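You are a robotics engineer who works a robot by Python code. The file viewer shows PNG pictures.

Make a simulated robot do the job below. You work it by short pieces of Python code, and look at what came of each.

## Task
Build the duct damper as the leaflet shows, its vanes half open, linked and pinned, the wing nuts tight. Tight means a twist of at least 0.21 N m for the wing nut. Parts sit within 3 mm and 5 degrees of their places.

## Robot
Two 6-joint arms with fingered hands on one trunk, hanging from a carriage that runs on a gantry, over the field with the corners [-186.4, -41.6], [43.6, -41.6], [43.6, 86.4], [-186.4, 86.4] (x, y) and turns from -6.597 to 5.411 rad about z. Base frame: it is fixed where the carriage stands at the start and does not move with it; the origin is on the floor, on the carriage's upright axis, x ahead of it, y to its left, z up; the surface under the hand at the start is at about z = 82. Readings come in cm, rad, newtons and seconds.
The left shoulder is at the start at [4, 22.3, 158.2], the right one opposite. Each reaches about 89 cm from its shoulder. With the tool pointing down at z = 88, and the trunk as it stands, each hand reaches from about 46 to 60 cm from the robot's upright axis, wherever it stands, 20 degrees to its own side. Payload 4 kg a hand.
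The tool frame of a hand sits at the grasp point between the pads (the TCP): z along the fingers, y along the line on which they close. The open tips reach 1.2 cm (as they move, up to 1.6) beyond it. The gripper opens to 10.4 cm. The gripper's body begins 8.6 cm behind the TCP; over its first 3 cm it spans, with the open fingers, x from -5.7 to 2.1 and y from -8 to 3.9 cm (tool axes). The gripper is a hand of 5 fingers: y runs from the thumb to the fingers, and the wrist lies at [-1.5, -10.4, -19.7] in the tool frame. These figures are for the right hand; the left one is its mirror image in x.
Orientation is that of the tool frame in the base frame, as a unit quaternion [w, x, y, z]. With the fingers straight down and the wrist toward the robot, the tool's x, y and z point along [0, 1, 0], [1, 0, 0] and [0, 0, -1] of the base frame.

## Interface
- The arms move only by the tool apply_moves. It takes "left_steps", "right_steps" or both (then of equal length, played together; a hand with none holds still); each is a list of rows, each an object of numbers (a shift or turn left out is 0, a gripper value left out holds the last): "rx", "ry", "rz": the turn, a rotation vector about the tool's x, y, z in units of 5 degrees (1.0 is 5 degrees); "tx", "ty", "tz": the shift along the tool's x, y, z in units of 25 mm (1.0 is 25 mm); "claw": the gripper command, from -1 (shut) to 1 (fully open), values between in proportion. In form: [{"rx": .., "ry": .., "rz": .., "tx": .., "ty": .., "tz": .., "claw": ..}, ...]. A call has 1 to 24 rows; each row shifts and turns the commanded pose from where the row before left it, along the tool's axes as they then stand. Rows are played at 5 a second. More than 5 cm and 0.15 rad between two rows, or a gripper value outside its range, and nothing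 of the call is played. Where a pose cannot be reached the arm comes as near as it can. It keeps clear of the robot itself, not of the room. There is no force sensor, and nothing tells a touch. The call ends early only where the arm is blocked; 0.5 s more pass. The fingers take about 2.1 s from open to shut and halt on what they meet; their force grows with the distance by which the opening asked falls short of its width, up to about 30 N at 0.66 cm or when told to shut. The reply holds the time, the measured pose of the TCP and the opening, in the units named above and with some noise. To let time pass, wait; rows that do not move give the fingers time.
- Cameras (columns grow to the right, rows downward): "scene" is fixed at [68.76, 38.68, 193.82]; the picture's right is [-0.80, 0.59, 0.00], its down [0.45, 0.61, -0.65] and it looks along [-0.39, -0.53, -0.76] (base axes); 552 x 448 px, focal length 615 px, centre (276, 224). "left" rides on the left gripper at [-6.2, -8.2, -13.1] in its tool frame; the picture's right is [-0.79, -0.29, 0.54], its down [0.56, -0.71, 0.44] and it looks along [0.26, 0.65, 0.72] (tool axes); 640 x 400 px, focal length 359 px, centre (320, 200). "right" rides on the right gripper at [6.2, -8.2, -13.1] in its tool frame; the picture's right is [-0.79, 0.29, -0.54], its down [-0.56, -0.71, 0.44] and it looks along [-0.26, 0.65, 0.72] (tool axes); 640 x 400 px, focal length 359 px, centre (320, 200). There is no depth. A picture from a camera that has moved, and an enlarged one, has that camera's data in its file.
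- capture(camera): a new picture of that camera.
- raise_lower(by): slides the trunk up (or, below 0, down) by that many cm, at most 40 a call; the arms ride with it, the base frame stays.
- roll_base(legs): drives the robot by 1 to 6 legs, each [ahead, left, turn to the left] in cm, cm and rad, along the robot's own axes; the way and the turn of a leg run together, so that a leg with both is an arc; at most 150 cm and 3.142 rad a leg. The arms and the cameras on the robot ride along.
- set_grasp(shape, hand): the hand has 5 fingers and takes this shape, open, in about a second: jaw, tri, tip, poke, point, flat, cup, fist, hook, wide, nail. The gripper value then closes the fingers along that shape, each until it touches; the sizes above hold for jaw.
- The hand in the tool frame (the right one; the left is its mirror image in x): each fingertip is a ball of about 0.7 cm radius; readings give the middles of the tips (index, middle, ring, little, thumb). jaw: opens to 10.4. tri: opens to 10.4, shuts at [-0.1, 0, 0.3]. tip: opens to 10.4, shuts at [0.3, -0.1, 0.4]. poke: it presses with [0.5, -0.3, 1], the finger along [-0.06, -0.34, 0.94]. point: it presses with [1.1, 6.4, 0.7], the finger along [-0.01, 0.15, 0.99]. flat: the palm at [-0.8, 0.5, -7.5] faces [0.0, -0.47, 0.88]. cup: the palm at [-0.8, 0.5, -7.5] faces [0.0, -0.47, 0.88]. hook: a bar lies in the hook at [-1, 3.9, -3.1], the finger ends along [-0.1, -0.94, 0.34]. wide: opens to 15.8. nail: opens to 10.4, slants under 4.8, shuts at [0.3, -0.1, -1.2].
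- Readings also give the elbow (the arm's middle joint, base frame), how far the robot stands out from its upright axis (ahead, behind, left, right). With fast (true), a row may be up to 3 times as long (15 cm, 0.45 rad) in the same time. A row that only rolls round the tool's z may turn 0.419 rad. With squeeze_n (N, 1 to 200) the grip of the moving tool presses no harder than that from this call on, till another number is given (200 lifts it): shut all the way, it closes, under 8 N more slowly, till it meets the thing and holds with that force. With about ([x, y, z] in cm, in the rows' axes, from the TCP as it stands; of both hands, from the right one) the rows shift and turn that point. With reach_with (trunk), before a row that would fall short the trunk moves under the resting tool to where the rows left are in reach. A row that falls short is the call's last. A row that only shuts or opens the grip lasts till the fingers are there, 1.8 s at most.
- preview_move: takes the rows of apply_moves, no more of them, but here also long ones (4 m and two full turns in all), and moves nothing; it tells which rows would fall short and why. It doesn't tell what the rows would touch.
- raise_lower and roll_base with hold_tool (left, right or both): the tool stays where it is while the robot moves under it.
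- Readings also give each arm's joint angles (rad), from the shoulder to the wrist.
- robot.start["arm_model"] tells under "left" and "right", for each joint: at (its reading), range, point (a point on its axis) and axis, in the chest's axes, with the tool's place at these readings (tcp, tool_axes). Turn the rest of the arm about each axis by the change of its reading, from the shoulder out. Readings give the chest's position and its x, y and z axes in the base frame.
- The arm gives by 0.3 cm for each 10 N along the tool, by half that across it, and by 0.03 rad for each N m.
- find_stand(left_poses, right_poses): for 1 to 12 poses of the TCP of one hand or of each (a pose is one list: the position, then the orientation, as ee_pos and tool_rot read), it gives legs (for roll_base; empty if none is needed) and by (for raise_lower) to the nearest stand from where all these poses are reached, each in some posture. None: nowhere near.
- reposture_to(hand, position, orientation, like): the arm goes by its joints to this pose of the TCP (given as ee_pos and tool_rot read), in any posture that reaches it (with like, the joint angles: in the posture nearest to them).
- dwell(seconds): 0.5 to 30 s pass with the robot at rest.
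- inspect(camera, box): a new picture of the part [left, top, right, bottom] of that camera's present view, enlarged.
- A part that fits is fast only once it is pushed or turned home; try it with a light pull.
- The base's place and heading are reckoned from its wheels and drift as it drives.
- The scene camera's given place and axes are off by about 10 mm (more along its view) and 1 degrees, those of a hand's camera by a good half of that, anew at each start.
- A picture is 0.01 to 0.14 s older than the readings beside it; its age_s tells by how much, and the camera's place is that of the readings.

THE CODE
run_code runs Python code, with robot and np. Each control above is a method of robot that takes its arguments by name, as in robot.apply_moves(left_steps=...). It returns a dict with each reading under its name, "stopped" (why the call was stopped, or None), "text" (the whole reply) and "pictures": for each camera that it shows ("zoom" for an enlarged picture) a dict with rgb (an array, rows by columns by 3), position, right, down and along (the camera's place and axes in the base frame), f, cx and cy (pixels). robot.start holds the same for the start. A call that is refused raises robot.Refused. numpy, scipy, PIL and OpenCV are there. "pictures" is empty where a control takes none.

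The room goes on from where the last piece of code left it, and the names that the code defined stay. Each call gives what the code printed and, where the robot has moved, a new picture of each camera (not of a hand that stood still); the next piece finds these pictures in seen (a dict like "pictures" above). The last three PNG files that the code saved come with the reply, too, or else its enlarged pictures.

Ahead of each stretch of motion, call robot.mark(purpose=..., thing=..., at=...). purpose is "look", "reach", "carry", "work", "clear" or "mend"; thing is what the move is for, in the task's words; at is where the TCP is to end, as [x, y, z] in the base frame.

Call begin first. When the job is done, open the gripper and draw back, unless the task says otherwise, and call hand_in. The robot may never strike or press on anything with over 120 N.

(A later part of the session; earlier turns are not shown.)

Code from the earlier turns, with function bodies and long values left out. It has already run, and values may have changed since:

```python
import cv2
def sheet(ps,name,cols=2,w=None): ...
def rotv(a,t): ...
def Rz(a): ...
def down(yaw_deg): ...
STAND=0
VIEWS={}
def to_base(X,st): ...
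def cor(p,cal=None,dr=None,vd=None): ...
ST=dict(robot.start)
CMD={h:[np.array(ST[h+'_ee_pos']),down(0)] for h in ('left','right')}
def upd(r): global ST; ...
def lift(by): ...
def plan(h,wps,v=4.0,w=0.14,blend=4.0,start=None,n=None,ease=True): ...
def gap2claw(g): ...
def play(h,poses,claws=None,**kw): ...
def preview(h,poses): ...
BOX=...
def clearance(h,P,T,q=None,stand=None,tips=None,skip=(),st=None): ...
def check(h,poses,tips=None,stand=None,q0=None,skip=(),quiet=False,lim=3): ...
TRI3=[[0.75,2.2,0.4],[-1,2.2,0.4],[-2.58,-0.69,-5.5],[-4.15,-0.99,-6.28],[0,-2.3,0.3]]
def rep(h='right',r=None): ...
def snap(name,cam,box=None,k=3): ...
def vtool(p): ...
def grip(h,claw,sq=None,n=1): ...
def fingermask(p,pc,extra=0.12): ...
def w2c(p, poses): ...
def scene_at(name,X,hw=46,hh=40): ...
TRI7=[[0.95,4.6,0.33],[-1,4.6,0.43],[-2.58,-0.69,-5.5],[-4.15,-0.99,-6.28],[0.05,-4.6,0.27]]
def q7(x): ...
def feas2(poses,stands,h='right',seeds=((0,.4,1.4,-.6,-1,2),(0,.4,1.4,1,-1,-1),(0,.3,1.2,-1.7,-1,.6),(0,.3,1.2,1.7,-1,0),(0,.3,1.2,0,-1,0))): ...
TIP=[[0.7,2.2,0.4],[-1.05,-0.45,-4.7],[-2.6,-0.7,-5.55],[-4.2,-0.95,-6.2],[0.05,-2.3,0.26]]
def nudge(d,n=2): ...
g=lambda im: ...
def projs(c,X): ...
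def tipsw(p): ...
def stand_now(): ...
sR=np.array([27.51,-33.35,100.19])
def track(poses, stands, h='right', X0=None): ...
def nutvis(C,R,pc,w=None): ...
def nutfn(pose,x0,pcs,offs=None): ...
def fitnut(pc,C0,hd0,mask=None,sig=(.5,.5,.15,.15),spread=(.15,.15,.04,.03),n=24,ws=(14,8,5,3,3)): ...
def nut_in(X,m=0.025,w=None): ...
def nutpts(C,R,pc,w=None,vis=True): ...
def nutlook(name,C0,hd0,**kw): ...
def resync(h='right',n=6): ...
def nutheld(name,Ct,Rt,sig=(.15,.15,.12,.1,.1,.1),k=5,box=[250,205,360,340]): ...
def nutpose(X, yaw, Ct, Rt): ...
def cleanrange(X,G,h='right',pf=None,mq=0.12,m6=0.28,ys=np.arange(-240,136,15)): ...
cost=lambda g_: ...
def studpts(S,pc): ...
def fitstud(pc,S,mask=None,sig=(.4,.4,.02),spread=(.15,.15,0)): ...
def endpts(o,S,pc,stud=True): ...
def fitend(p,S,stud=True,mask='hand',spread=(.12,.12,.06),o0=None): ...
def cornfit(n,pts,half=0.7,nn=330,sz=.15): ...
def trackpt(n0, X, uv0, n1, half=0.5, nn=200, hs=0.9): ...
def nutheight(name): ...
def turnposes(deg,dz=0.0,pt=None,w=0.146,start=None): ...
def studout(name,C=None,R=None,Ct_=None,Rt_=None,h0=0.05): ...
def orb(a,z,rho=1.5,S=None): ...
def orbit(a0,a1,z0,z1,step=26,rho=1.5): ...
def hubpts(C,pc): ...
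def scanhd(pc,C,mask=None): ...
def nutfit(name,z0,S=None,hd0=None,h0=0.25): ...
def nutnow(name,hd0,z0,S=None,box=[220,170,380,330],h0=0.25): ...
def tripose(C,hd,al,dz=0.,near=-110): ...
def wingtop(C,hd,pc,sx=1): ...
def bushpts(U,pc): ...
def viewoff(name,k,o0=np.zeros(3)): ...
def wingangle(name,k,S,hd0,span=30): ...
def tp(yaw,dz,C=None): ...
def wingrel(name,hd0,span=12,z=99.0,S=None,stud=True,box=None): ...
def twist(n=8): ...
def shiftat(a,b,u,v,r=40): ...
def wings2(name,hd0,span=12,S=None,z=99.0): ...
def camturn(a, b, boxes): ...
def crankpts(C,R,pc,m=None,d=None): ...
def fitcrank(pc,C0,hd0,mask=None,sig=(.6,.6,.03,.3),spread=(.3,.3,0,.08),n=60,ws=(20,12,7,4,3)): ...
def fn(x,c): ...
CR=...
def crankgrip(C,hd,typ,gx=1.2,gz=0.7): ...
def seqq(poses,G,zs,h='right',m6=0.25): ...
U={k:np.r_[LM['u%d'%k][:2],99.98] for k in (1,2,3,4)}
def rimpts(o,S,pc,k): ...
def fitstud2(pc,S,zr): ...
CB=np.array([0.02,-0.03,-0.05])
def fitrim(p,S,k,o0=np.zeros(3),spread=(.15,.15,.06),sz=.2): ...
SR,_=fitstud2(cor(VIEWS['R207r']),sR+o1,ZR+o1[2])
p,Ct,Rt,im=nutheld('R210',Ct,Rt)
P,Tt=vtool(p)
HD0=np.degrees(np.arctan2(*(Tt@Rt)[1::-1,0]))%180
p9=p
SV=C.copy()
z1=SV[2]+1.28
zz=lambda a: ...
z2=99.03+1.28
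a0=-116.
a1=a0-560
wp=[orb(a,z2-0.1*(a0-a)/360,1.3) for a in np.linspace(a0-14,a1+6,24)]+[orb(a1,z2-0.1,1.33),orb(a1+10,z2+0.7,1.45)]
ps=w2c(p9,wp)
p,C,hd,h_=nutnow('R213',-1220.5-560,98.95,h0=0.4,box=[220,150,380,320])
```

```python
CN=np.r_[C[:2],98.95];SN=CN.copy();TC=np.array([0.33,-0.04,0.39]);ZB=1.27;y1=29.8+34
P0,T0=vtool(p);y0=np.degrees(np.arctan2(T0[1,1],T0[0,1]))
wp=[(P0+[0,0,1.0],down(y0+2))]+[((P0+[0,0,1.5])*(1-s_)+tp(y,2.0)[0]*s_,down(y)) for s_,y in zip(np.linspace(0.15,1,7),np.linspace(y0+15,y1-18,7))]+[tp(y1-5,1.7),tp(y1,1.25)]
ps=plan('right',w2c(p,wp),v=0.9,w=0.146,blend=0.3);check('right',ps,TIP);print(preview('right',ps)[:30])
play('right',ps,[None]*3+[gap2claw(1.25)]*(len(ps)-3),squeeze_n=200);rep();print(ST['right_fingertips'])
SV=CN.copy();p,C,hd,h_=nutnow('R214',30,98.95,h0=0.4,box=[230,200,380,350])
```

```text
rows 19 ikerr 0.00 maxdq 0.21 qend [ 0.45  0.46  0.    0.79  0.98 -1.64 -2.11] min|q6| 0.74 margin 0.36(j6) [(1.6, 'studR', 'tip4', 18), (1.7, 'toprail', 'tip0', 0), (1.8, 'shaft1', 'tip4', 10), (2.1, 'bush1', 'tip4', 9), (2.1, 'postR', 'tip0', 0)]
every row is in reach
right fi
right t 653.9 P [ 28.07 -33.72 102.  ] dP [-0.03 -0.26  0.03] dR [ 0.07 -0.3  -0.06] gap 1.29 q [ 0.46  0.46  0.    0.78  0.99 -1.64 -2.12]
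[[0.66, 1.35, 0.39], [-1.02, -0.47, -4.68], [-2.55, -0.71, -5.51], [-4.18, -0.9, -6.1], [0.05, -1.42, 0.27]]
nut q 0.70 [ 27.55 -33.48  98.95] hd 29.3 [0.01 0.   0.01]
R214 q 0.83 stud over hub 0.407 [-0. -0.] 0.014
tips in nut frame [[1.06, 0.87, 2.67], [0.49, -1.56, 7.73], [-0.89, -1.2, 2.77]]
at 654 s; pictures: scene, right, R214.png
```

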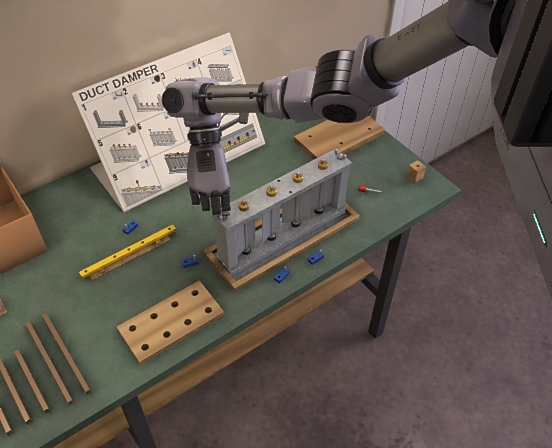

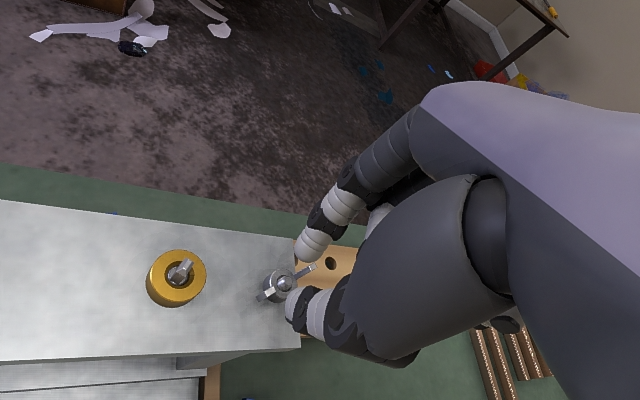

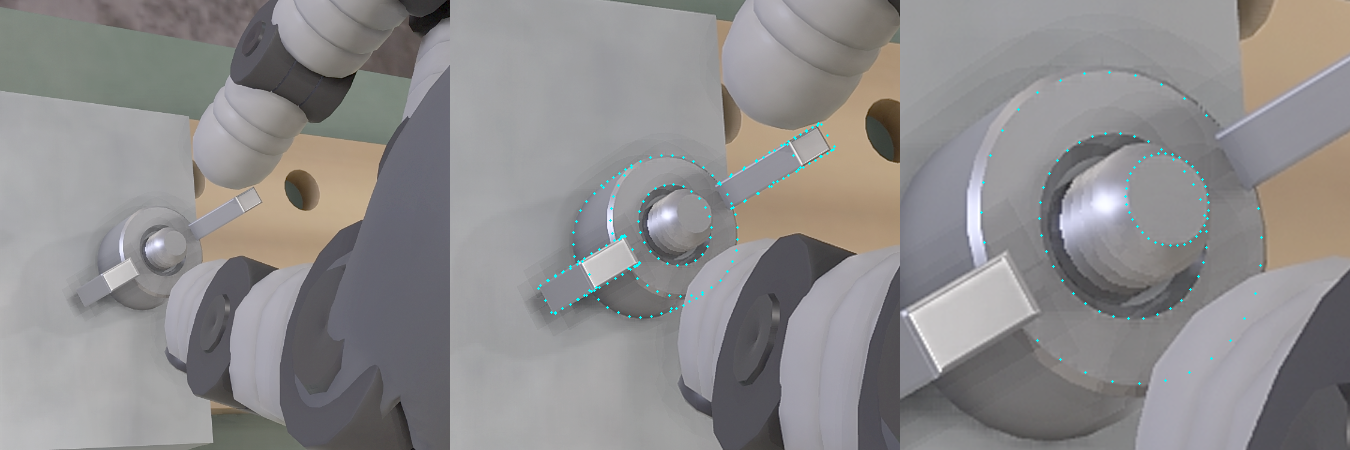

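```python
CN=np.r_[C[:2],98.97];SN=CN.copy();TC=np.array([0.355,-0.035,0.35]);ZB=1.27
ps=plan('right',w2c(p,[tp(y1,0.7),tp(y1,0.0)]),v=0.6,blend=0.2);play('right',ps);rep();tw0=twist(2);print(tw0[:2])
p=snap('R215','right',[240,200,380,340],6);hd,imA=wings2('R215',29.,6,z=98.97)
P,Tt=vtool(p)
```

```text
right t 655.1 P [ 27.86 -33.63 100.56] dP [-0.08 -0.28 -0.  ] dR [-0.2   0.02  0.09] gap 1.29 q [ 0.51  0.44  0.    0.65  0.94 -1.59 -2.19]
(array([ 0.01, -0.37, -0.01]), array([-0.19,  0.04,  0.07]))
wings q 0.71 hd 28.8 [-0.04  0.03] yaw 63.9 lead -35.1 axis in tool [0.37 0.03 1.59] tips in nut frame [[0.92, 1.0, 1.19], [-0.99, -1.09, 1.33]]
at 655 s; pictures: scene, right, 3230_zoom.png, 3231_zoom.png, 3232_zoom.png
```

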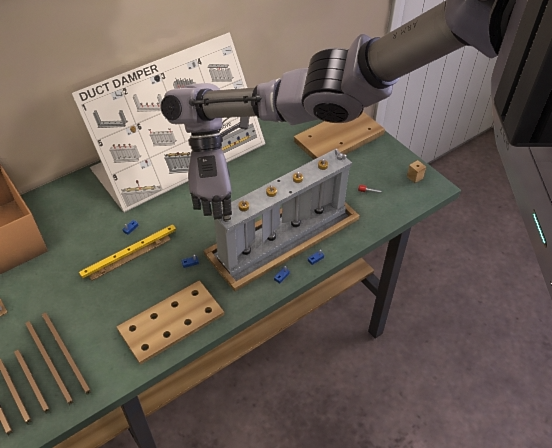

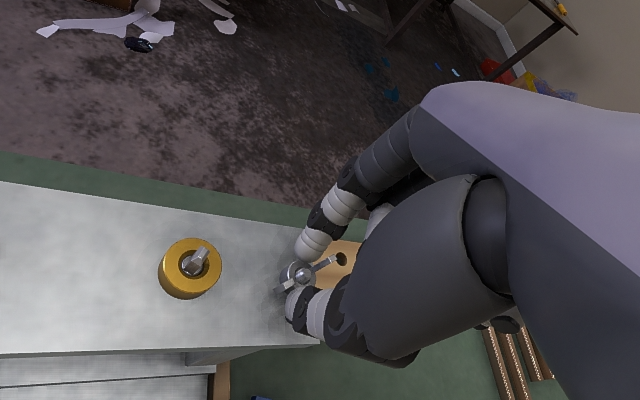

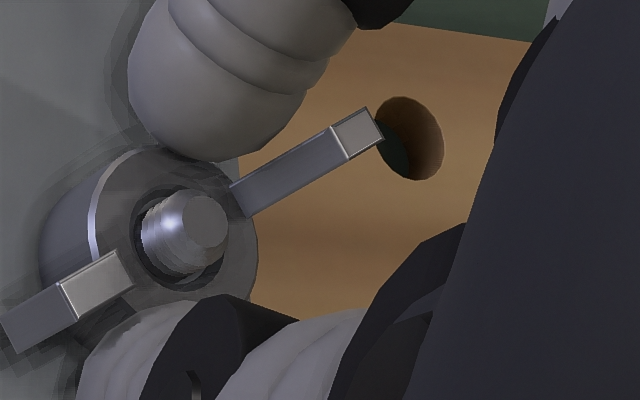

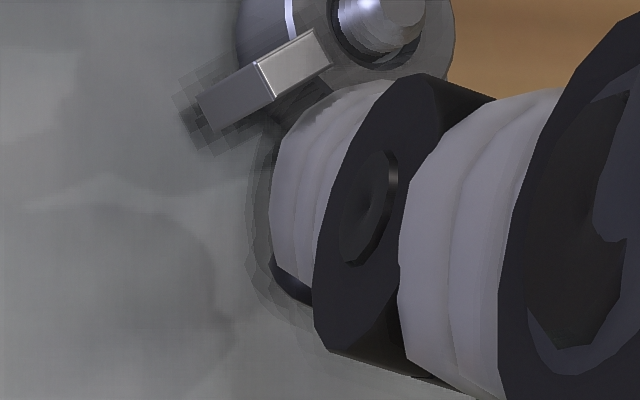

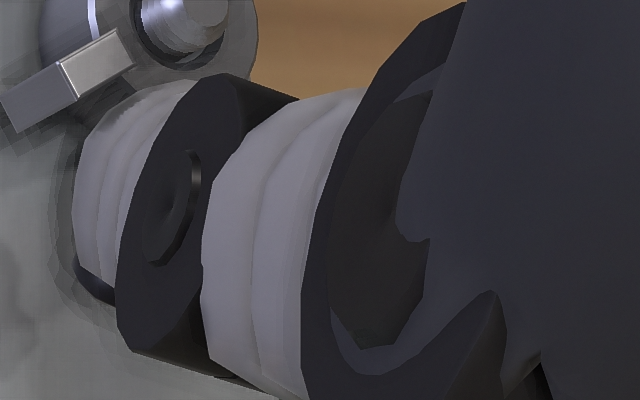

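```python
AXT=np.array([0.37,-0.01,0.4])
ps=turnposes(-120,0,AXT,w=0.13);check('right',ps,ST['right_fingertips']);play('right',ps);rep();print(ST['right_fingertips'],twist(2)[:2])
p=snap('R216','right',[240,200,380,340],6);hd,imA=wings2('R216',-66.,8,z=98.97)
sheet([imA,cv2.resize(g(p['rgb']),(520,520),interpolation=cv2.INTER_AREA),cv2.resize(g(scene_at('S216',sR,22,22)['rgb']),(520,520),interpolation=cv2.INTER_CUBIC)],'R216.png',3)
```

```text
rows 18 ikerr 0.00 maxdq 0.20 qend [-0.17  0.32  0.    1.48  0.03 -0.72  0.5 ] min|q6| 0.69 margin 0.43(j6) [(0.1, 'studR', 'tip4', 1), (0.5, 'toprail', 'tip0', 0), (0.8, 'postR', 'tip0', 0), (1.3, 'shaft1', 'thumb', 7), (1.5, 'bush1', 'tip4', 9)]
right t 659.0 P [ 27.29 -33.55 100.63] dP [-0.01 -0.14  0.07] dR [-0.02 -0.14  0.43] gap 1.42 q [-0.17  0.33  0.    1.48  0.04 -0.71  0.48]
[[0.74, 1.32, 0.4], [-1.02, -0.47, -4.68], [-2.55, -0.71, -5.51], [-4.18, -0.9, -6.1], [-0.14, -1.52, 0.27]] (array([ 0.01, -0.17,  0.16]), array([-0.06, -0.1 ,  0.43]))
wings q 0.47 hd -65.3 [0.05 0.08] yaw -55.7 lead -9.6 axis in tool [0.35 0.07 1.66] tips in nut frame [[1.17, 0.59, 1.26], [-1.48, -0.76, 1.39]]
at 659 s; pictures: scene, right, R216.png
```

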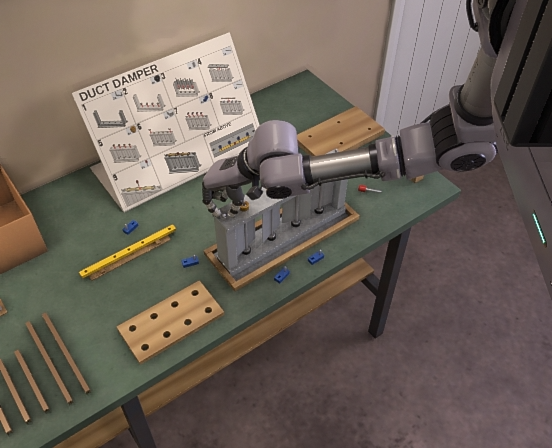

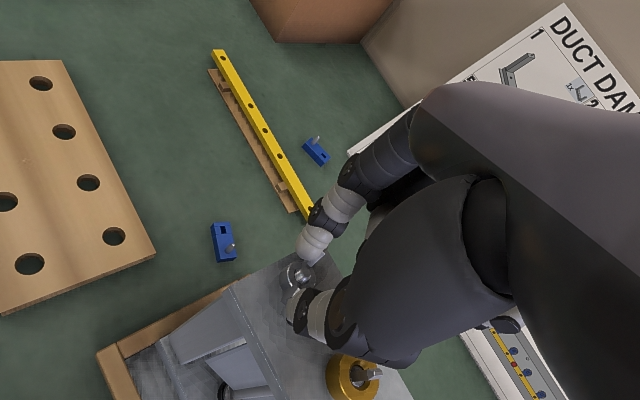

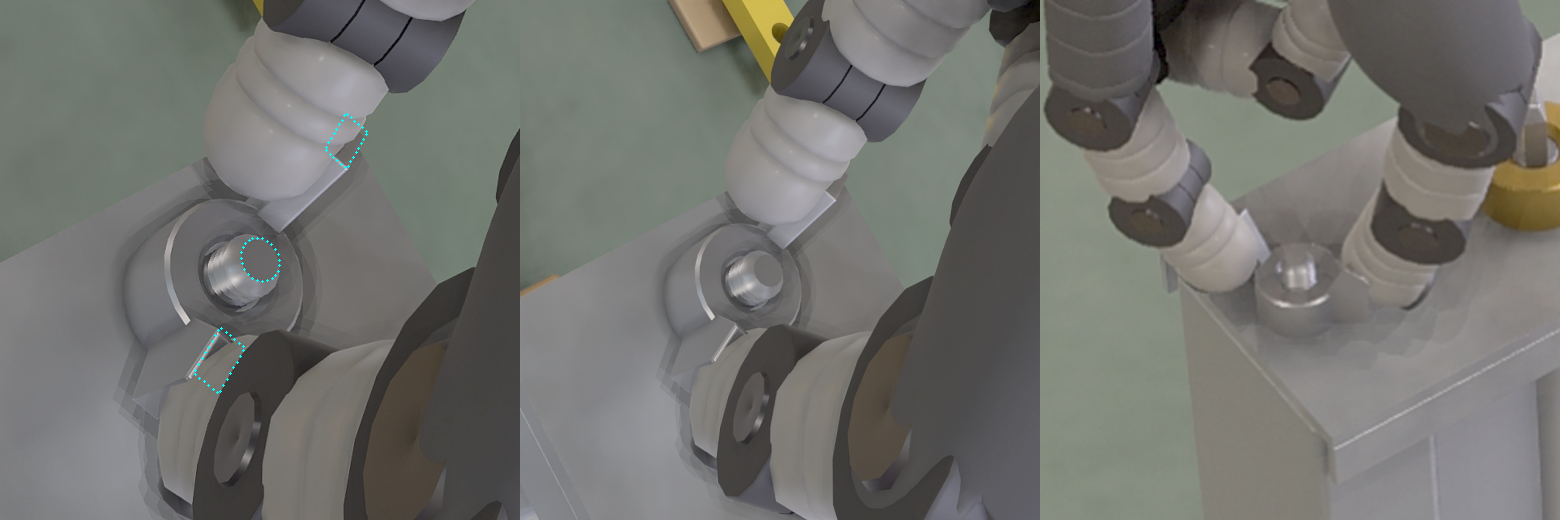

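```python
ps=turnposes(-48,-0.04,AXT,w=0.1);check('right',ps,ST['right_fingertips']);play('right',ps);rep();tw0=twist(2);print(ST['right_fingertips'],tw0[:2])
p=snap('R217','right',[240,200,380,340],6);hd,imA=wings2('R217',-112.,6,z=98.97)
sheet([imA,cv2.resize(g(p['rgb']),(520,520),interpolation=cv2.INTER_AREA),cv2.resize(g(scene_at('S217',sR,22,22)['rgb']),(520,520),interpolation=cv2.INTER_CUBIC)],'R217.png',3)
```

```text
rows 10 ikerr 0.01 maxdq 0.13 qend [-0.04  0.15  0.    1.33 -0.51 -1.11  1.41] min|q6| 0.73 margin 0.55(j2) [(0.1, 'studR', 'tip0', 2), (0.5, 'toprail', 'tip0', 0), (0.8, 'postR', 'tip0', 0), (1.3, 'shaft1', 'f3', 5), (1.9, 'bush1', 'tip4', 0)]
right t 661.5 P [ 27.56 -33.41 100.58] dP [ 0.31 -0.29  0.06] dR [-0.19 -0.36  0.65] gap 1.26 q [-0.04  0.15  0.    1.33 -0.5  -1.09  1.41]
[[0.69, 1.32, 0.44], [-0.99, -0.38, -5.44], [-2.69, -0.56, -6.12], [-4.23, -0.92, -6.8], [-0.69, -1.4, 0.17]] (array([ 0.29, -0.27,  0.04]), array([-0.16, -0.31,  0.62]))
wings q 0.51 hd -107.0 [0.08 0.06] yaw -103.5 lead -3.5 axis in tool [ 0.09 -0.    1.61] tips in nut frame [[1.29, 0.67, 1.17], [-1.34, -0.88, 1.43]]
at 661 s; pictures: scene, right, R217.png
```

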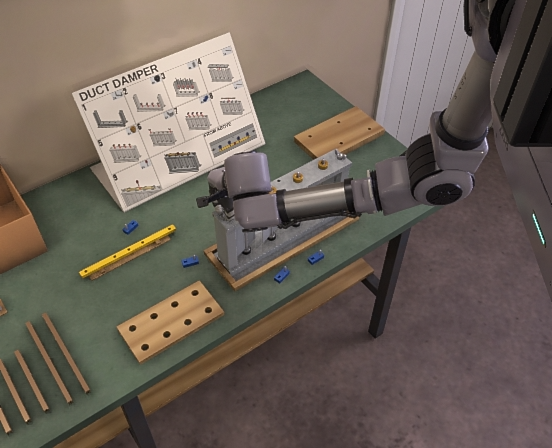

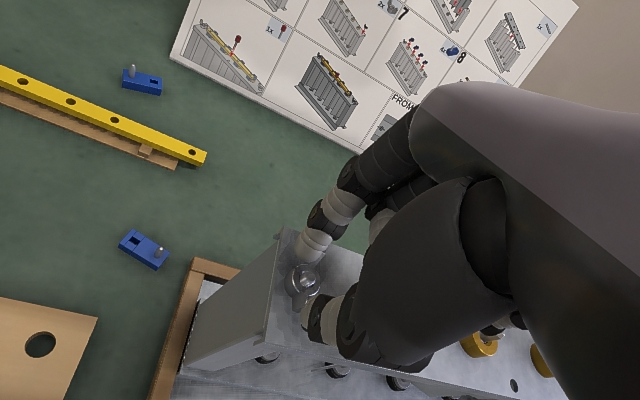

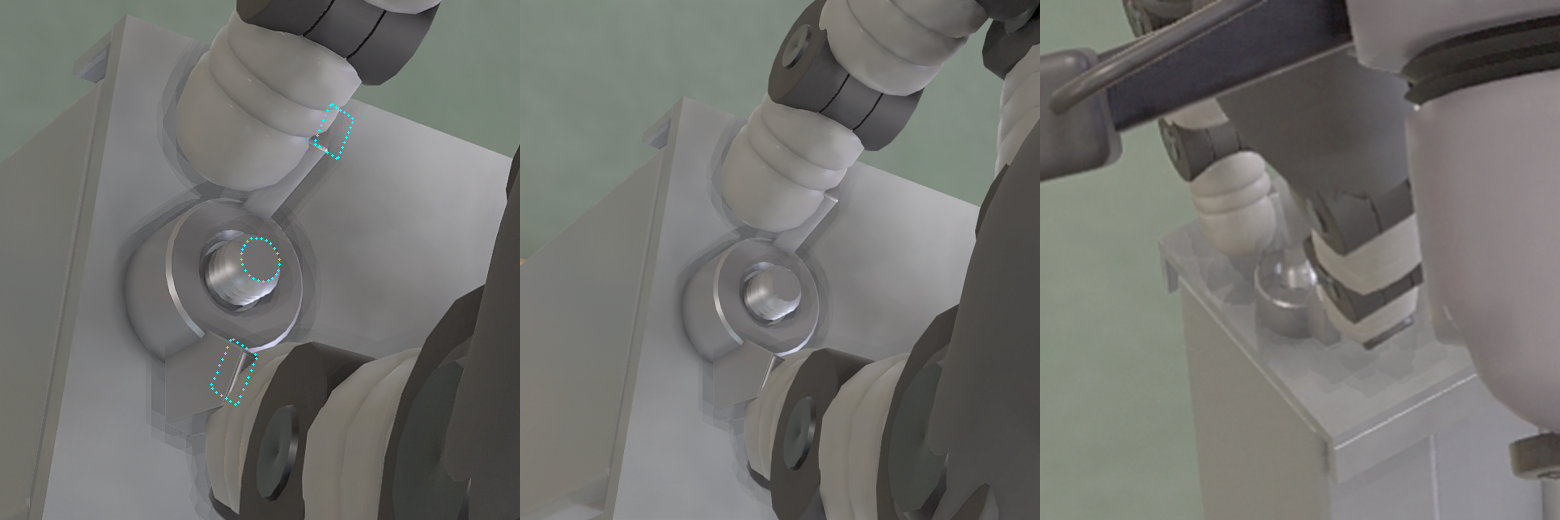

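```python
robot.mark(purpose='clear',thing='second wing nut',at=[27.3,-33,104])
grip('right',gap2claw(4.0));rep();print(ST['right_fingertips']);tw1=twist(2);print(tw0[:2],tw1[:2])
p=snap('R218','right',[240,200,380,340],6);C,hd,h_=nutfit('R218',98.97,hd0=-107,h0=0.42)
pw=snap('R218w','right',[0,0,640,400],3)
```

```text
right t 662.8 P [ 27.04 -33.35 100.65] dP [-0.21 -0.23  0.13] dR [-0.1   0.12 -0.03] gap 4.29 q [-0.04  0.15  0.    1.33 -0.5  -1.11  1.41]
[[0.82, 2.74, 0.46], [-1.04, -0.45, -4.74], [-2.51, -0.71, -5.5], [-4.15, -0.98, -6.12], [-0.03, -2.79, 0.29]]
(array([ 0.29, -0.27,  0.04]), array([-0.16, -0.31,  0.62])) (array([-0.2 , -0.24,  0.09]), array([-0.04,  0.19, -0.04]))
nut q 0.66 [ 27.44 -33.54  98.97] hd -98.7 [0.01 0.01 0.01]
R218 q 0.83 stud over hub 0.432 [0.01 0.01] 0.011
tips in nut frame [[2.68, 0.1, 1.22], [-0.67, -1.46, 6.42], [-2.91, -0.22, 1.39]]
at 663 s; pictures: scene, right, R218.png
```

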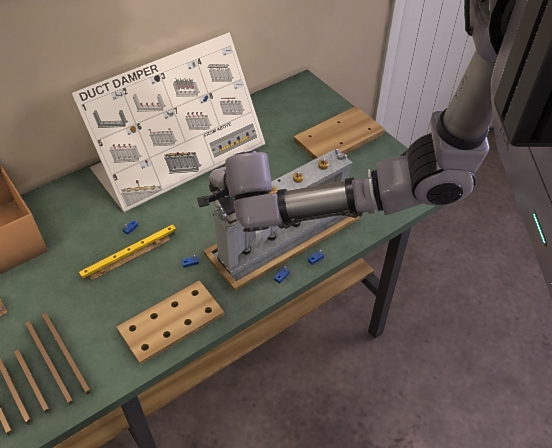

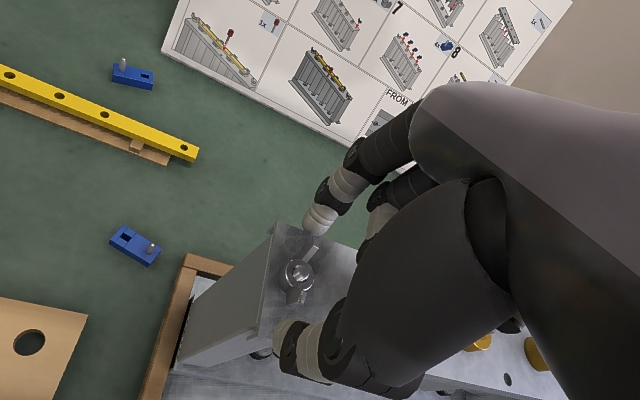

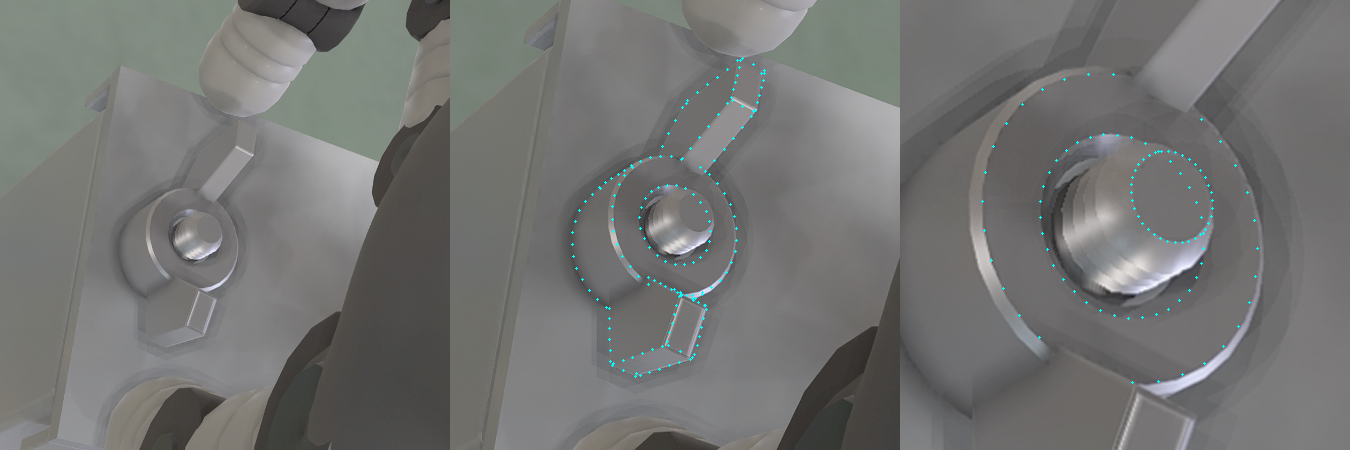

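```python
BOX['nutR']=([26.7,-35.1,98.9],[28.4,-31.7,100.75])
TRP=np.array([0.0,-0.02,0.36])
def crankgrip(C,hd,typ,gx=0.9,gz=0.9,gy=0.):
    T=down(hd+(-90 if typ=='A' else 90));return np.array(C,float)+Rz(np.radians(hd))@[gx,0,gz]-T@(TRP+[0,gy,0]),T
s=stand_now()
for k in (3,4):
  for z in (138,142,146,150):
    Pg,Tg=crankgrip(*CR[k],'B');Q,X=feas2([(Pg,Tg),(Pg+[0,0,4],Tg)],[s[:3]+(z,)]);print(k,z,Q.round(2),X[0,0].round(2),clearance('right',Pg,Tg,q7(X[0,0]),s[:3]+(z,),TRI3,skip=('table',))[:2])
for k in (1,2,3,4):
  h0={1:242,2:242,3:206,4:206}[k]
  for z in (158,162):
    Q,X=track([crankgrip(U[k],h,'B') for h in np.arange(h0,70,-15.5)],[s[:3]+(z,)]);print(k,z,Q[0].round(2),X[0,:,4].max().round(2))
# rim edge from a stored view
pc=cor(VIEWS['R188c']);im=g(pc['rgb']).copy()
for y,z,c in ((-27.1,83.5,(255,0,0)),(-27.1,82,(0,255,0)),(-28.3,83.5,(255,255,0))):
    for u,v in projs(pc,np.c_[np.linspace(5,28,40),np.full(40,y),np.full(40,z)]): cv2.circle(im,(int(u),int(v)),2,c,-1)
pc=cor(VIEWS['R12b']);im2=g(pc['rgb']).copy()
for y,z,c in ((-27.1,83.5,(255,0,0)),(-27.1,82,(0,255,0)),(-28.3,83.5,(255,255,0))):
    for u,v in projs(pc,np.c_[np.linspace(5,28,40),np.full(40,y),np.full(40,z)]): cv2.circle(im2,(int(u),int(v)),3,c,-1)
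sheet([im[:,:900],im2],'rim.png',2,w=1700)
```

```text
3 138 [[0.43 0.42]] [-0.55  0.28  1.95 -0.31 -0.98  1.02] [(-0.3, 'nest', 'tip1'), (2.1, 'rail', 'f1')]
3 142 [[0.39 0.43]] [-0.52  0.24  1.8  -0.36 -0.87  1.04] [(-0.3, 'nest', 'tip1'), (2.1, 'rail', 'f1')]
3 146 [[0.35 0.39]] [-0.47  0.2   1.64 -0.42 -0.75  1.09] [(-0.3, 'nest', 'tip1'), (2.1, 'rail', 'f1')]
3 150 [[0.33 0.35]] [-0.41  0.18  1.45 -0.5  -0.62  1.17] [(-0.3, 'nest', 'tip1'), (2.1, 'rail', 'f1')]
4 138 [[0.38 0.3 ]] [-0.78  0.45  1.98 -0.36 -0.99  1.47] [(0.1, 'nest', 'tip1'), (2.8, 'rail', 'f1')]
4 142 [[0.44 0.38]] [-0.71  0.37  1.83 -0.42 -0.89  1.46] [(0.1, 'nest', 'tip1'), (2.8, 'rail', 'f1')]
4 146 [[0.47 0.44]] [-0.64  0.32  1.66 -0.49 -0.78  1.48] [(0.1, 'nest', 'tip1'), (2.8, 'rail', 'f1')]
4 150 [[0.43 0.47]] [-0.57  0.28  1.47 -0.57 -0.67  1.54] [(0.1, 'nest', 'tip1'), (2.8, 'rail', 'f1')]
1 158 [0.62 0.64 0.64 0.56 0.48 0.42 0.37 0.34 0.29 0.17 0.07 0.  ] -0.67
1 162 [0.58 0.57 0.57 0.5  0.44 0.39 0.35 0.32 0.31 0.3  0.21 0.16] -0.62
2 158 [ 0.4   0.44  0.56  0.63  0.65  0.58  0.52  0.46  0.3   0.17  0.06 -9.  ] -0.45
2 162 [0.42 0.41 0.49 0.64 0.58 0.52 0.47 0.44 0.42 0.29 0.19 0.12] -0.46
3 158 [0.38 0.43 0.51 0.59 0.65 0.46 0.3  0.17 0.07] -0.46
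3 162 [0.36 0.54 0.59 0.64 0.6  0.56 0.42 0.29 0.19] -0.41
4 158 [0.16 0.21 0.28 0.37 0.47 0.58 0.41 0.27 0.17] -0.21
4 162 [0.11 0.38 0.42 0.49 0.57 0.67 0.51 0.37 0.27] -0.16
at 663 s; pictures: rim.png
```

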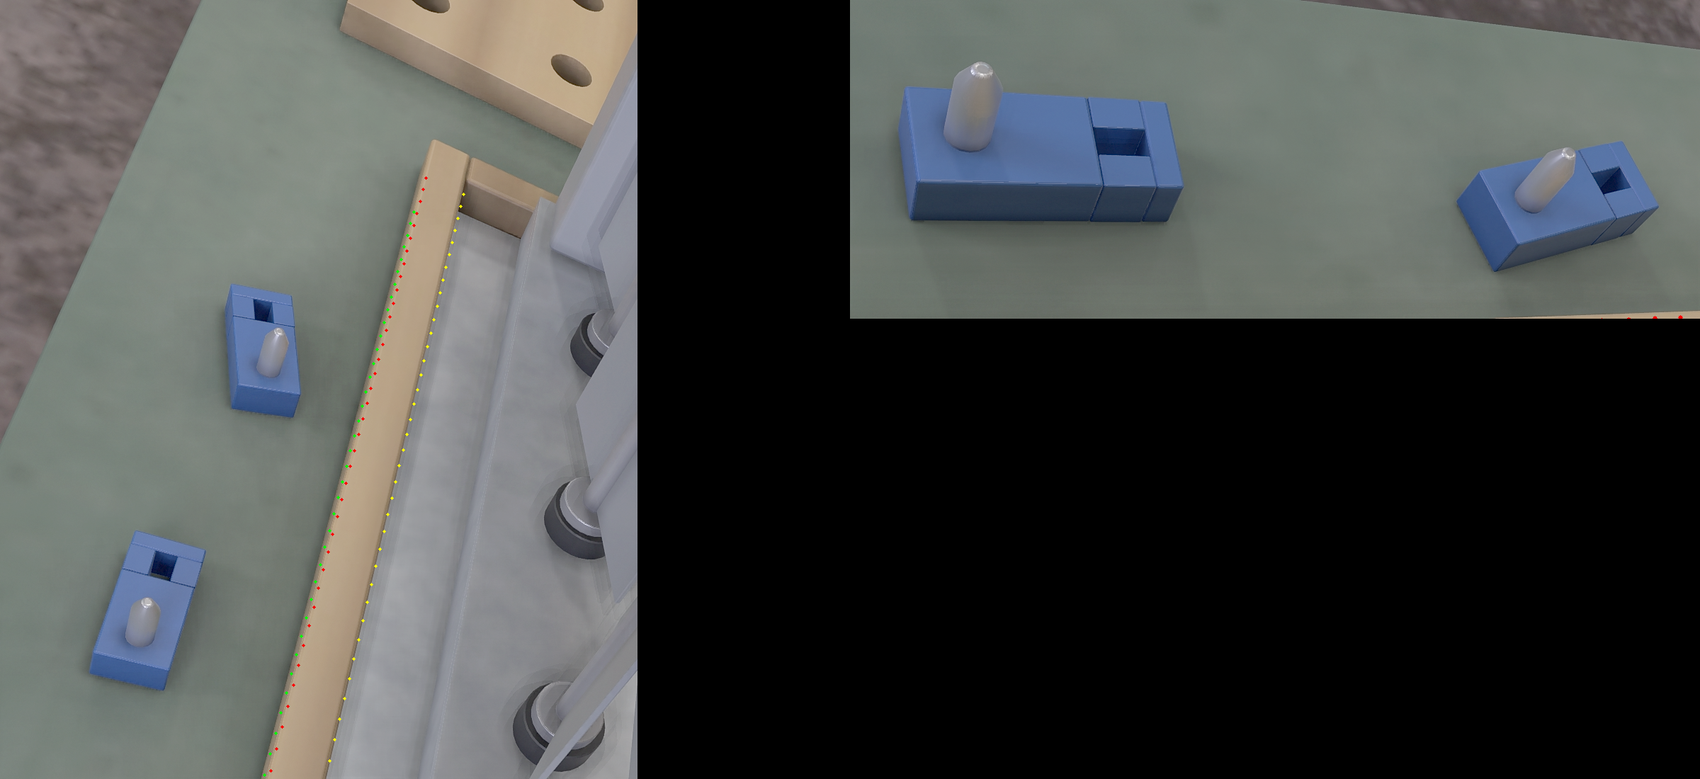

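```python
BOX['nest']=([-5.9,-39.75,82],[30.2,-26.95,83.45])
for z in (156,158,160,162):
  o_=[]
  for k in (3,4):
    Pg,Tg=crankgrip(*CR[k],'B');Q,X=feas2([(Pg,Tg)],[s[:3]+(z,)]);o_.append((k,Q[0,0].round(2),X[0,0].round(2).tolist()))
  print(z,o_)
  for k in (3,4):
    Q,X=track([crankgrip(U[k]+[0,0,1.6],206,'B')]+[crankgrip(U[k],h,'B') for h in np.linspace(206,80,8)],[s[:3]+(z,)]);print('  ',k,Q[0].round(2),X[0,:,4].round(2))
```

```text
156 [(3, np.float64(0.31), [-0.3, 0.16, 1.1, -0.74, -0.43, 1.42]), (4, np.float64(0.39), [-0.44, 0.24, 1.14, -0.79, -0.49, 1.75])]
   3 [ 0.22  0.3   0.38  0.49  0.61  0.47  0.27  0.11 -9.  ] [-0.48 -0.47 -0.76 -1.05 -1.3  -1.54 -1.73 -1.89 -2.01]
   4 [-9.    0.04  0.12  0.23  0.36  0.49  0.4   0.23  0.12] [-0.39 -0.28 -0.57 -0.86 -1.14 -1.39 -1.61 -1.78 -1.89]
158 [(3, np.float64(0.3), [-0.25, 0.17, 0.96, -0.9, -0.35, 1.59]), (4, np.float64(0.38), [-0.39, 0.23, 1.0, -0.92, -0.43, 1.88])]
   3 [0.32 0.38 0.44 0.53 0.64 0.53 0.33 0.17 0.06] [-0.47 -0.46 -0.73 -1.   -1.25 -1.48 -1.68 -1.84 -1.95]
   4 [0.07 0.16 0.22 0.31 0.42 0.54 0.44 0.27 0.16] [-0.26 -0.21 -0.54 -0.83 -1.11 -1.36 -1.57 -1.73 -1.85]
160 [(3, np.float64(0.23), [-0.2, 0.18, 0.8, -1.16, -0.28, 1.86]), (4, np.float64(0.32), [-0.33, 0.24, 0.85, -1.1, -0.37, 2.07])]
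   3 [0.4  0.39 0.5  0.58 0.66 0.58 0.39 0.23 0.12] [-0.45 -0.44 -0.69 -0.95 -1.2  -1.42 -1.62 -1.78 -1.89]
   4 [0.15 0.13 0.31 0.38 0.48 0.59 0.49 0.32 0.2 ] [-0.2  -0.18 -0.51 -0.8  -1.07 -1.31 -1.52 -1.69 -1.8 ]
162 [(3, np.float64(0.18), [-0.13, 0.21, 0.61, -1.56, -0.23, 2.28]), (4, np.float64(0.26), [-0.26, 0.25, 0.68, -1.37, -0.31, 2.35])]
   3 [0.38 0.36 0.55 0.62 0.62 0.57 0.45 0.29 0.18] [-0.43 -0.41 -0.65 -0.9  -1.14 -1.36 -1.56 -1.71 -1.83]
   4 [0.12 0.11 0.38 0.44 0.53 0.63 0.54 0.38 0.26] [-0.17 -0.16 -0.47 -0.75 -1.02 -1.26 -1.47 -1.63 -1.75]
at 663 s; pictures: none, as the robot has not moved
```

```python
upd(robot.set_grasp(shape='tri',hand='right'));resync('right');print(ST['right_fingertips'])
robot.mark(purpose='reach',thing='blue crank',at=[19.4,-24.0,83.3])
s=stand_now();dz=s[3]-158.5
Pg,Tg=crankgrip(*CR[3],'B',gx=0.7);Ph=to_base(Pg+[0,1.0,3.2+dz],STAND);P0,T0=CMD['right']
wp=[(P0+[0,0,3.4],T0),(np.array([23.5,-25.0,103.0]),down(-92)),(np.array([20.3,-21.5,97.]),down(-82)),(Ph,Tg)]
ps=plan('right',wp,v=2.4,blend=3);TR0=ST['right_fingertips'];check('right',ps[:4],TR0);check('right',ps[4:],TRI7);print(preview('right',ps)[:30])
```

```text
resync [-0.14 -0.22  0.08] [-0.03  0.14  0.  ] sd [0.01 0.02 0.04]
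[[1.09, 5.8, 0.31], [-0.95, 5.61, 0.41], [-2.51, -0.71, -5.5], [-4.15, -0.98, -6.12], [-0.03, -5.94, 0.14]]
rows 4 ikerr 0.00 maxdq 0.11 qend [-0.23  0.13  0.    1.62 -0.5  -1.13  1.27] min|q6| 1.13 margin 0.53(j2) [(1.0, 'shaft1', 'tip1', 3), (2.0, 'nutR', 'tip0', 3), (2.2, 'bush1', 'tip1', 3), (2.7, 'toprail', 'tip1', 0), (2.8, 'studR', 'tip0', 3)]
rows 9 ikerr 0.00 maxdq 0.34 qend [-0.33  0.15  0.    1.17 -0.73 -0.46  1.39] min|q6| 0.46 margin 0.50(j2) [(1.9, 'shaft1', 'tip1', 0), (1.9, 'toprail', 'tip1', 2), (2.2, 'nutR', 'tip0', 0), (2.3, 'bush1', 'tip1', 0), (2.7, 'vane1', 'f1', 8)]
every row is in reach
right fi
at 667 s; pictures: scene, right
```

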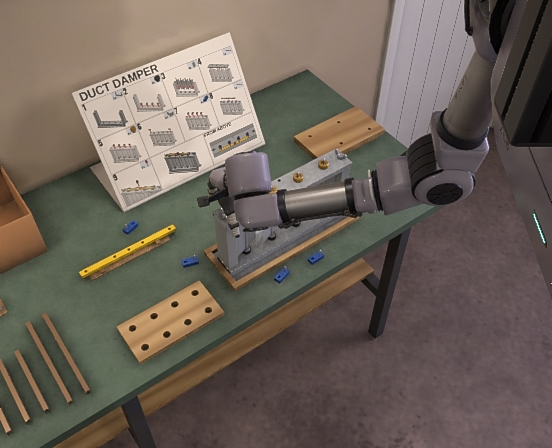

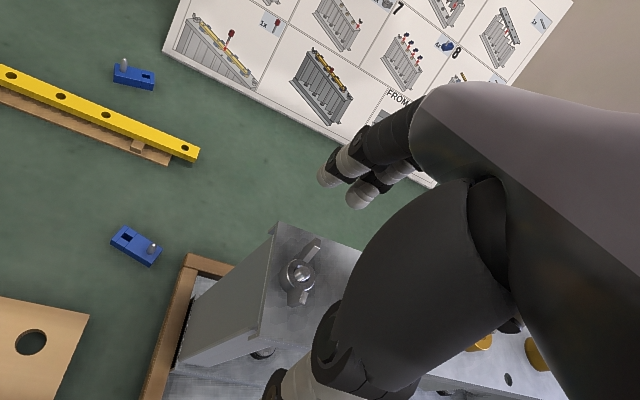

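```python
wp=[(P0+[0,0.3,4.0],T0),(np.array([24.5,-24.5,104.0]),down(-92)),(np.array([20.3,-21.5,97.]),down(-82)),(Ph,Tg)]
ps=plan('right',wp,v=2.4,blend=3);check('right',ps[:5],TR0);check('right',ps[5:],TRI7)
play('right',ps,[None]+[gap2claw(2.3)]*(len(ps)-1),squeeze_n=8);lift(-dz);rep();print(ST['right_fingertips'])
def cranklook(name,C0,hd0,box=[180,180,390,390],**kw):
    p=snap(name,'right',box,4);pc=cor(p);C,hd,im=fitcrank(pc,np.array(C0,float),hd0,mask=fingermask(p,pc),**kw)
    print('tips in crank frame',((tipsw(p)[[0,1,4]]-C)@Rz(np.radians(hd))).round(2).tolist());sheet([cv2.resize(g(p['rgb']),(600,600),interpolation=cv2.INTER_AREA),im],name+'.png');return p,C,hd
p,C,hd=cranklook('R219',*CR[3],sig=(.5,.5,.1,.05),spread=(.15,.15,.03,.01))
```

```text
rows 5 ikerr 0.00 maxdq 0.10 qend [-0.26  0.09  0.    1.68 -0.52 -1.14  1.23] min|q6| 1.14 margin 0.49(j2) [(2.0, 'shaft1', 'tip1', 4), (2.5, 'nutR', 'tip0', 4), (2.6, 'toprail', 'tip1', 0)]
rows 9 ikerr 0.00 maxdq 0.38 qend [-0.33  0.15  0.    1.17 -0.73 -0.46  1.39] min|q6| 0.46 margin 0.47(j2) [(2.3, 'toprail', 'f1', 6), (2.7, 'vane1', 'f1', 8)]
right t 673.6 P [ 19.55 -23.21  86.44] dP [ 0.02 -0.11 -0.02] dR [-0.09  0.18 -0.03] gap 2.42 q [-0.33  0.15  0.    1.16 -0.73 -0.46  1.39]
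[[0.72, 1.87, 0.43], [-0.97, 1.96, 0.38], [-2.51, -0.71, -5.5], [-4.15, -0.98, -6.12], [-0.01, -1.94, 0.3]]
crank q 0.84 [ 20.33 -23.98  82.09] hd 195.9
tips in crank frame [[-0.09, 0.93, 3.92], [1.6, 0.97, 3.98], [0.53, -2.9, 4.05]]
at 674 s; pictures: scene, right, left, R219.png
```

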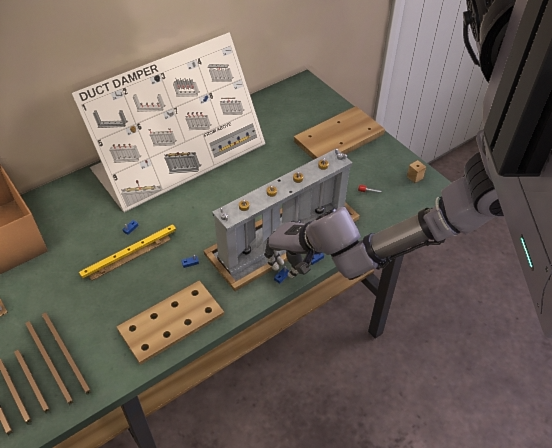

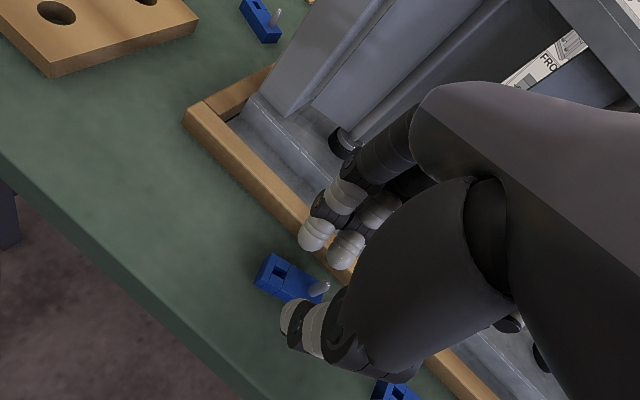

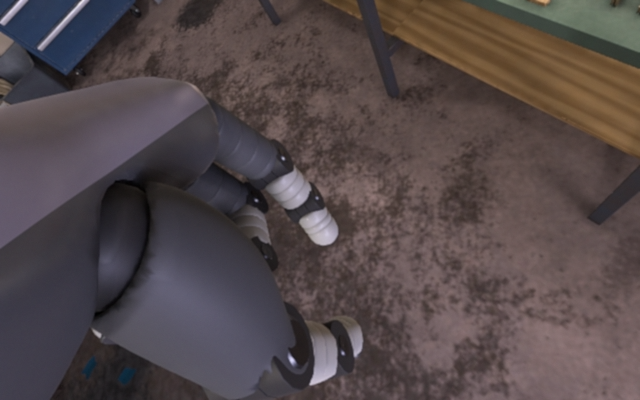

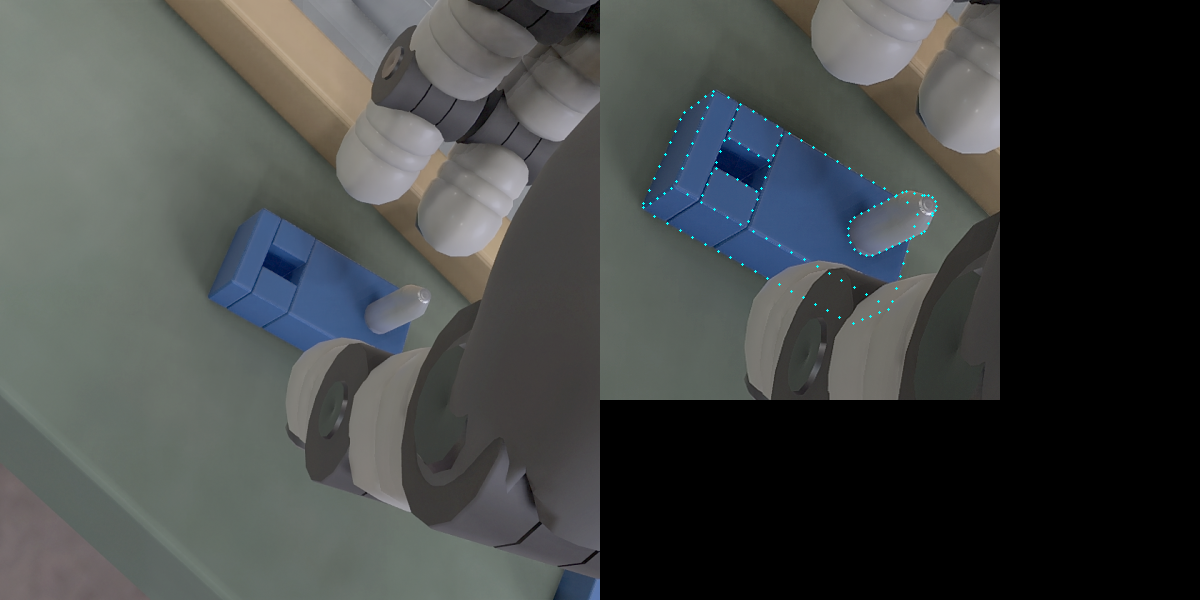

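```python
def crankgrip(C,hd,typ,gx=0.9,gz=0.9,gy=0.):
    T=down(hd+(-90 if typ=='A' else 90))@rotv(np.array([1.,0,0]),np.radians(-1.5));return np.array(C,float)+Rz(np.radians(hd))@[gx,0,gz]-T@(np.array([0.0,-0.01,0.355])+[0,gy,0]),T
Cc=C+[0,0,-0.04];Pg,Tg=crankgrip(Cc,hd,'B',gx=0.6,gz=0.88,gy=0.2)
ps=plan('right',w2c(p,[(Pg+[0,0.15,1.9],Tg),(Pg+[0,0,1.0],Tg)]),v=1.0,blend=0.6);play('right',ps);rep()
p,C,hd=cranklook('R220',Cc,hd,sig=(.3,.3,.06,.03),spread=(.08,.08,.03,.01),ws=(10,6,4,3))
```

```text
right t 674.8 P [ 19.72 -23.99  84.2 ] dP [-0.   -0.15 -0.1 ] dR [ 0.04  0.04 -0.22] gap 2.42 q [-0.27  0.17  0.    0.98 -0.98 -0.34  1.64]
crank q 0.67 [ 20.29 -24.    82.06] hd 196.0
tips in crank frame [[-0.12, 1.72, 1.75], [1.57, 1.79, 1.8], [0.59, -2.1, 1.78]]
at 675 s; pictures: scene, right, R220.png
```

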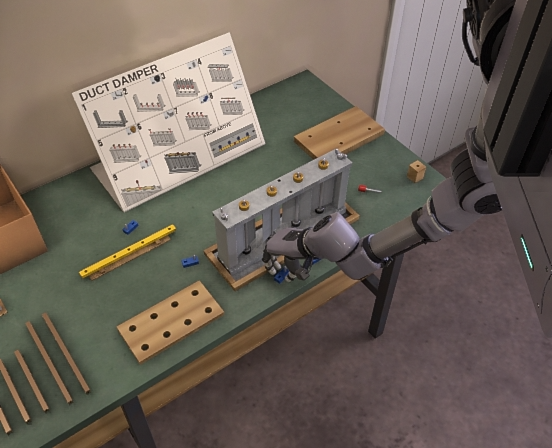

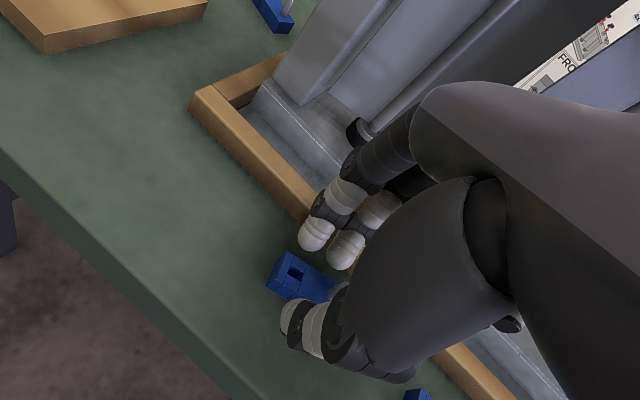

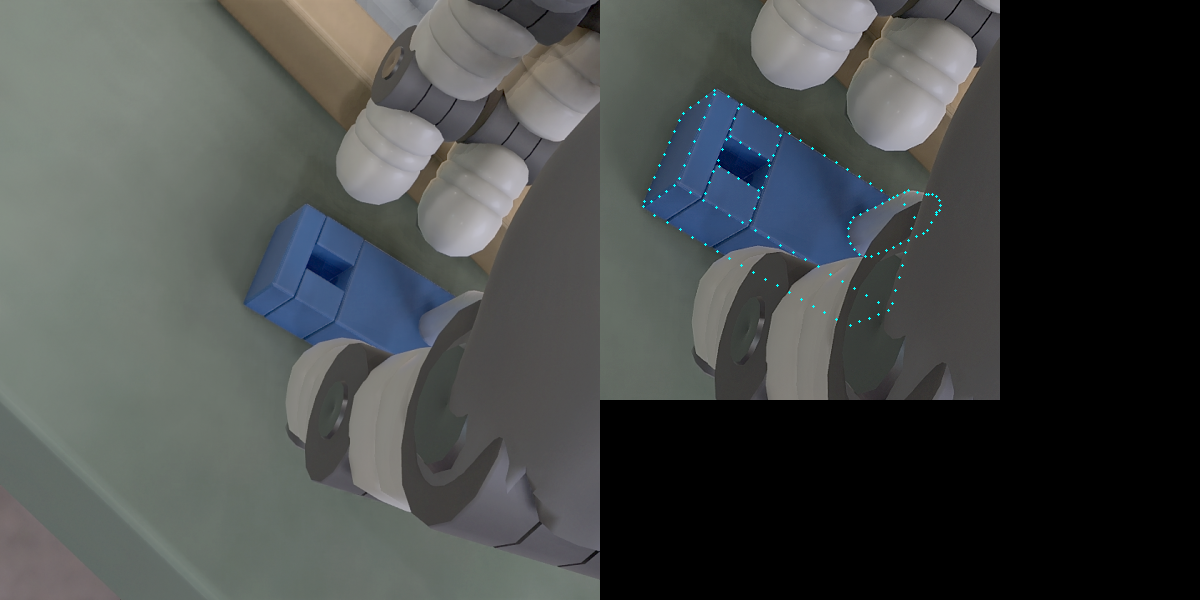

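```python
nudge([0,0.04,-0.97],3);rep();print(ST['right_fingertips'])
p,C,hd=cranklook('R221',C,hd,sig=(.3,.3,.06,.03),spread=(.08,.08,.03,.01),ws=(10,6,4,3))
```

```text
right t 675.9 P [ 19.8  -23.9   83.57] dP [ 0.08 -0.1   0.24] dR [-0.5  -0.07 -0.25] gap 2.37 q [-0.25  0.17  0.    0.92 -1.09 -0.32  1.76]
[[0.72, 1.87, 0.43], [-1.0, 1.59, 0.29], [-2.51, -0.71, -5.5], [-4.15, -0.98, -6.12], [-0.01, -1.94, 0.3]]
crank q 0.56 [ 20.27 -23.91  82.06] hd 196.1
tips in crank frame [[-0.22, 1.75, 1.14], [1.5, 1.45, 1.27], [0.48, -2.07, 1.14]]
at 676 s; pictures: scene, right, R221.png
```

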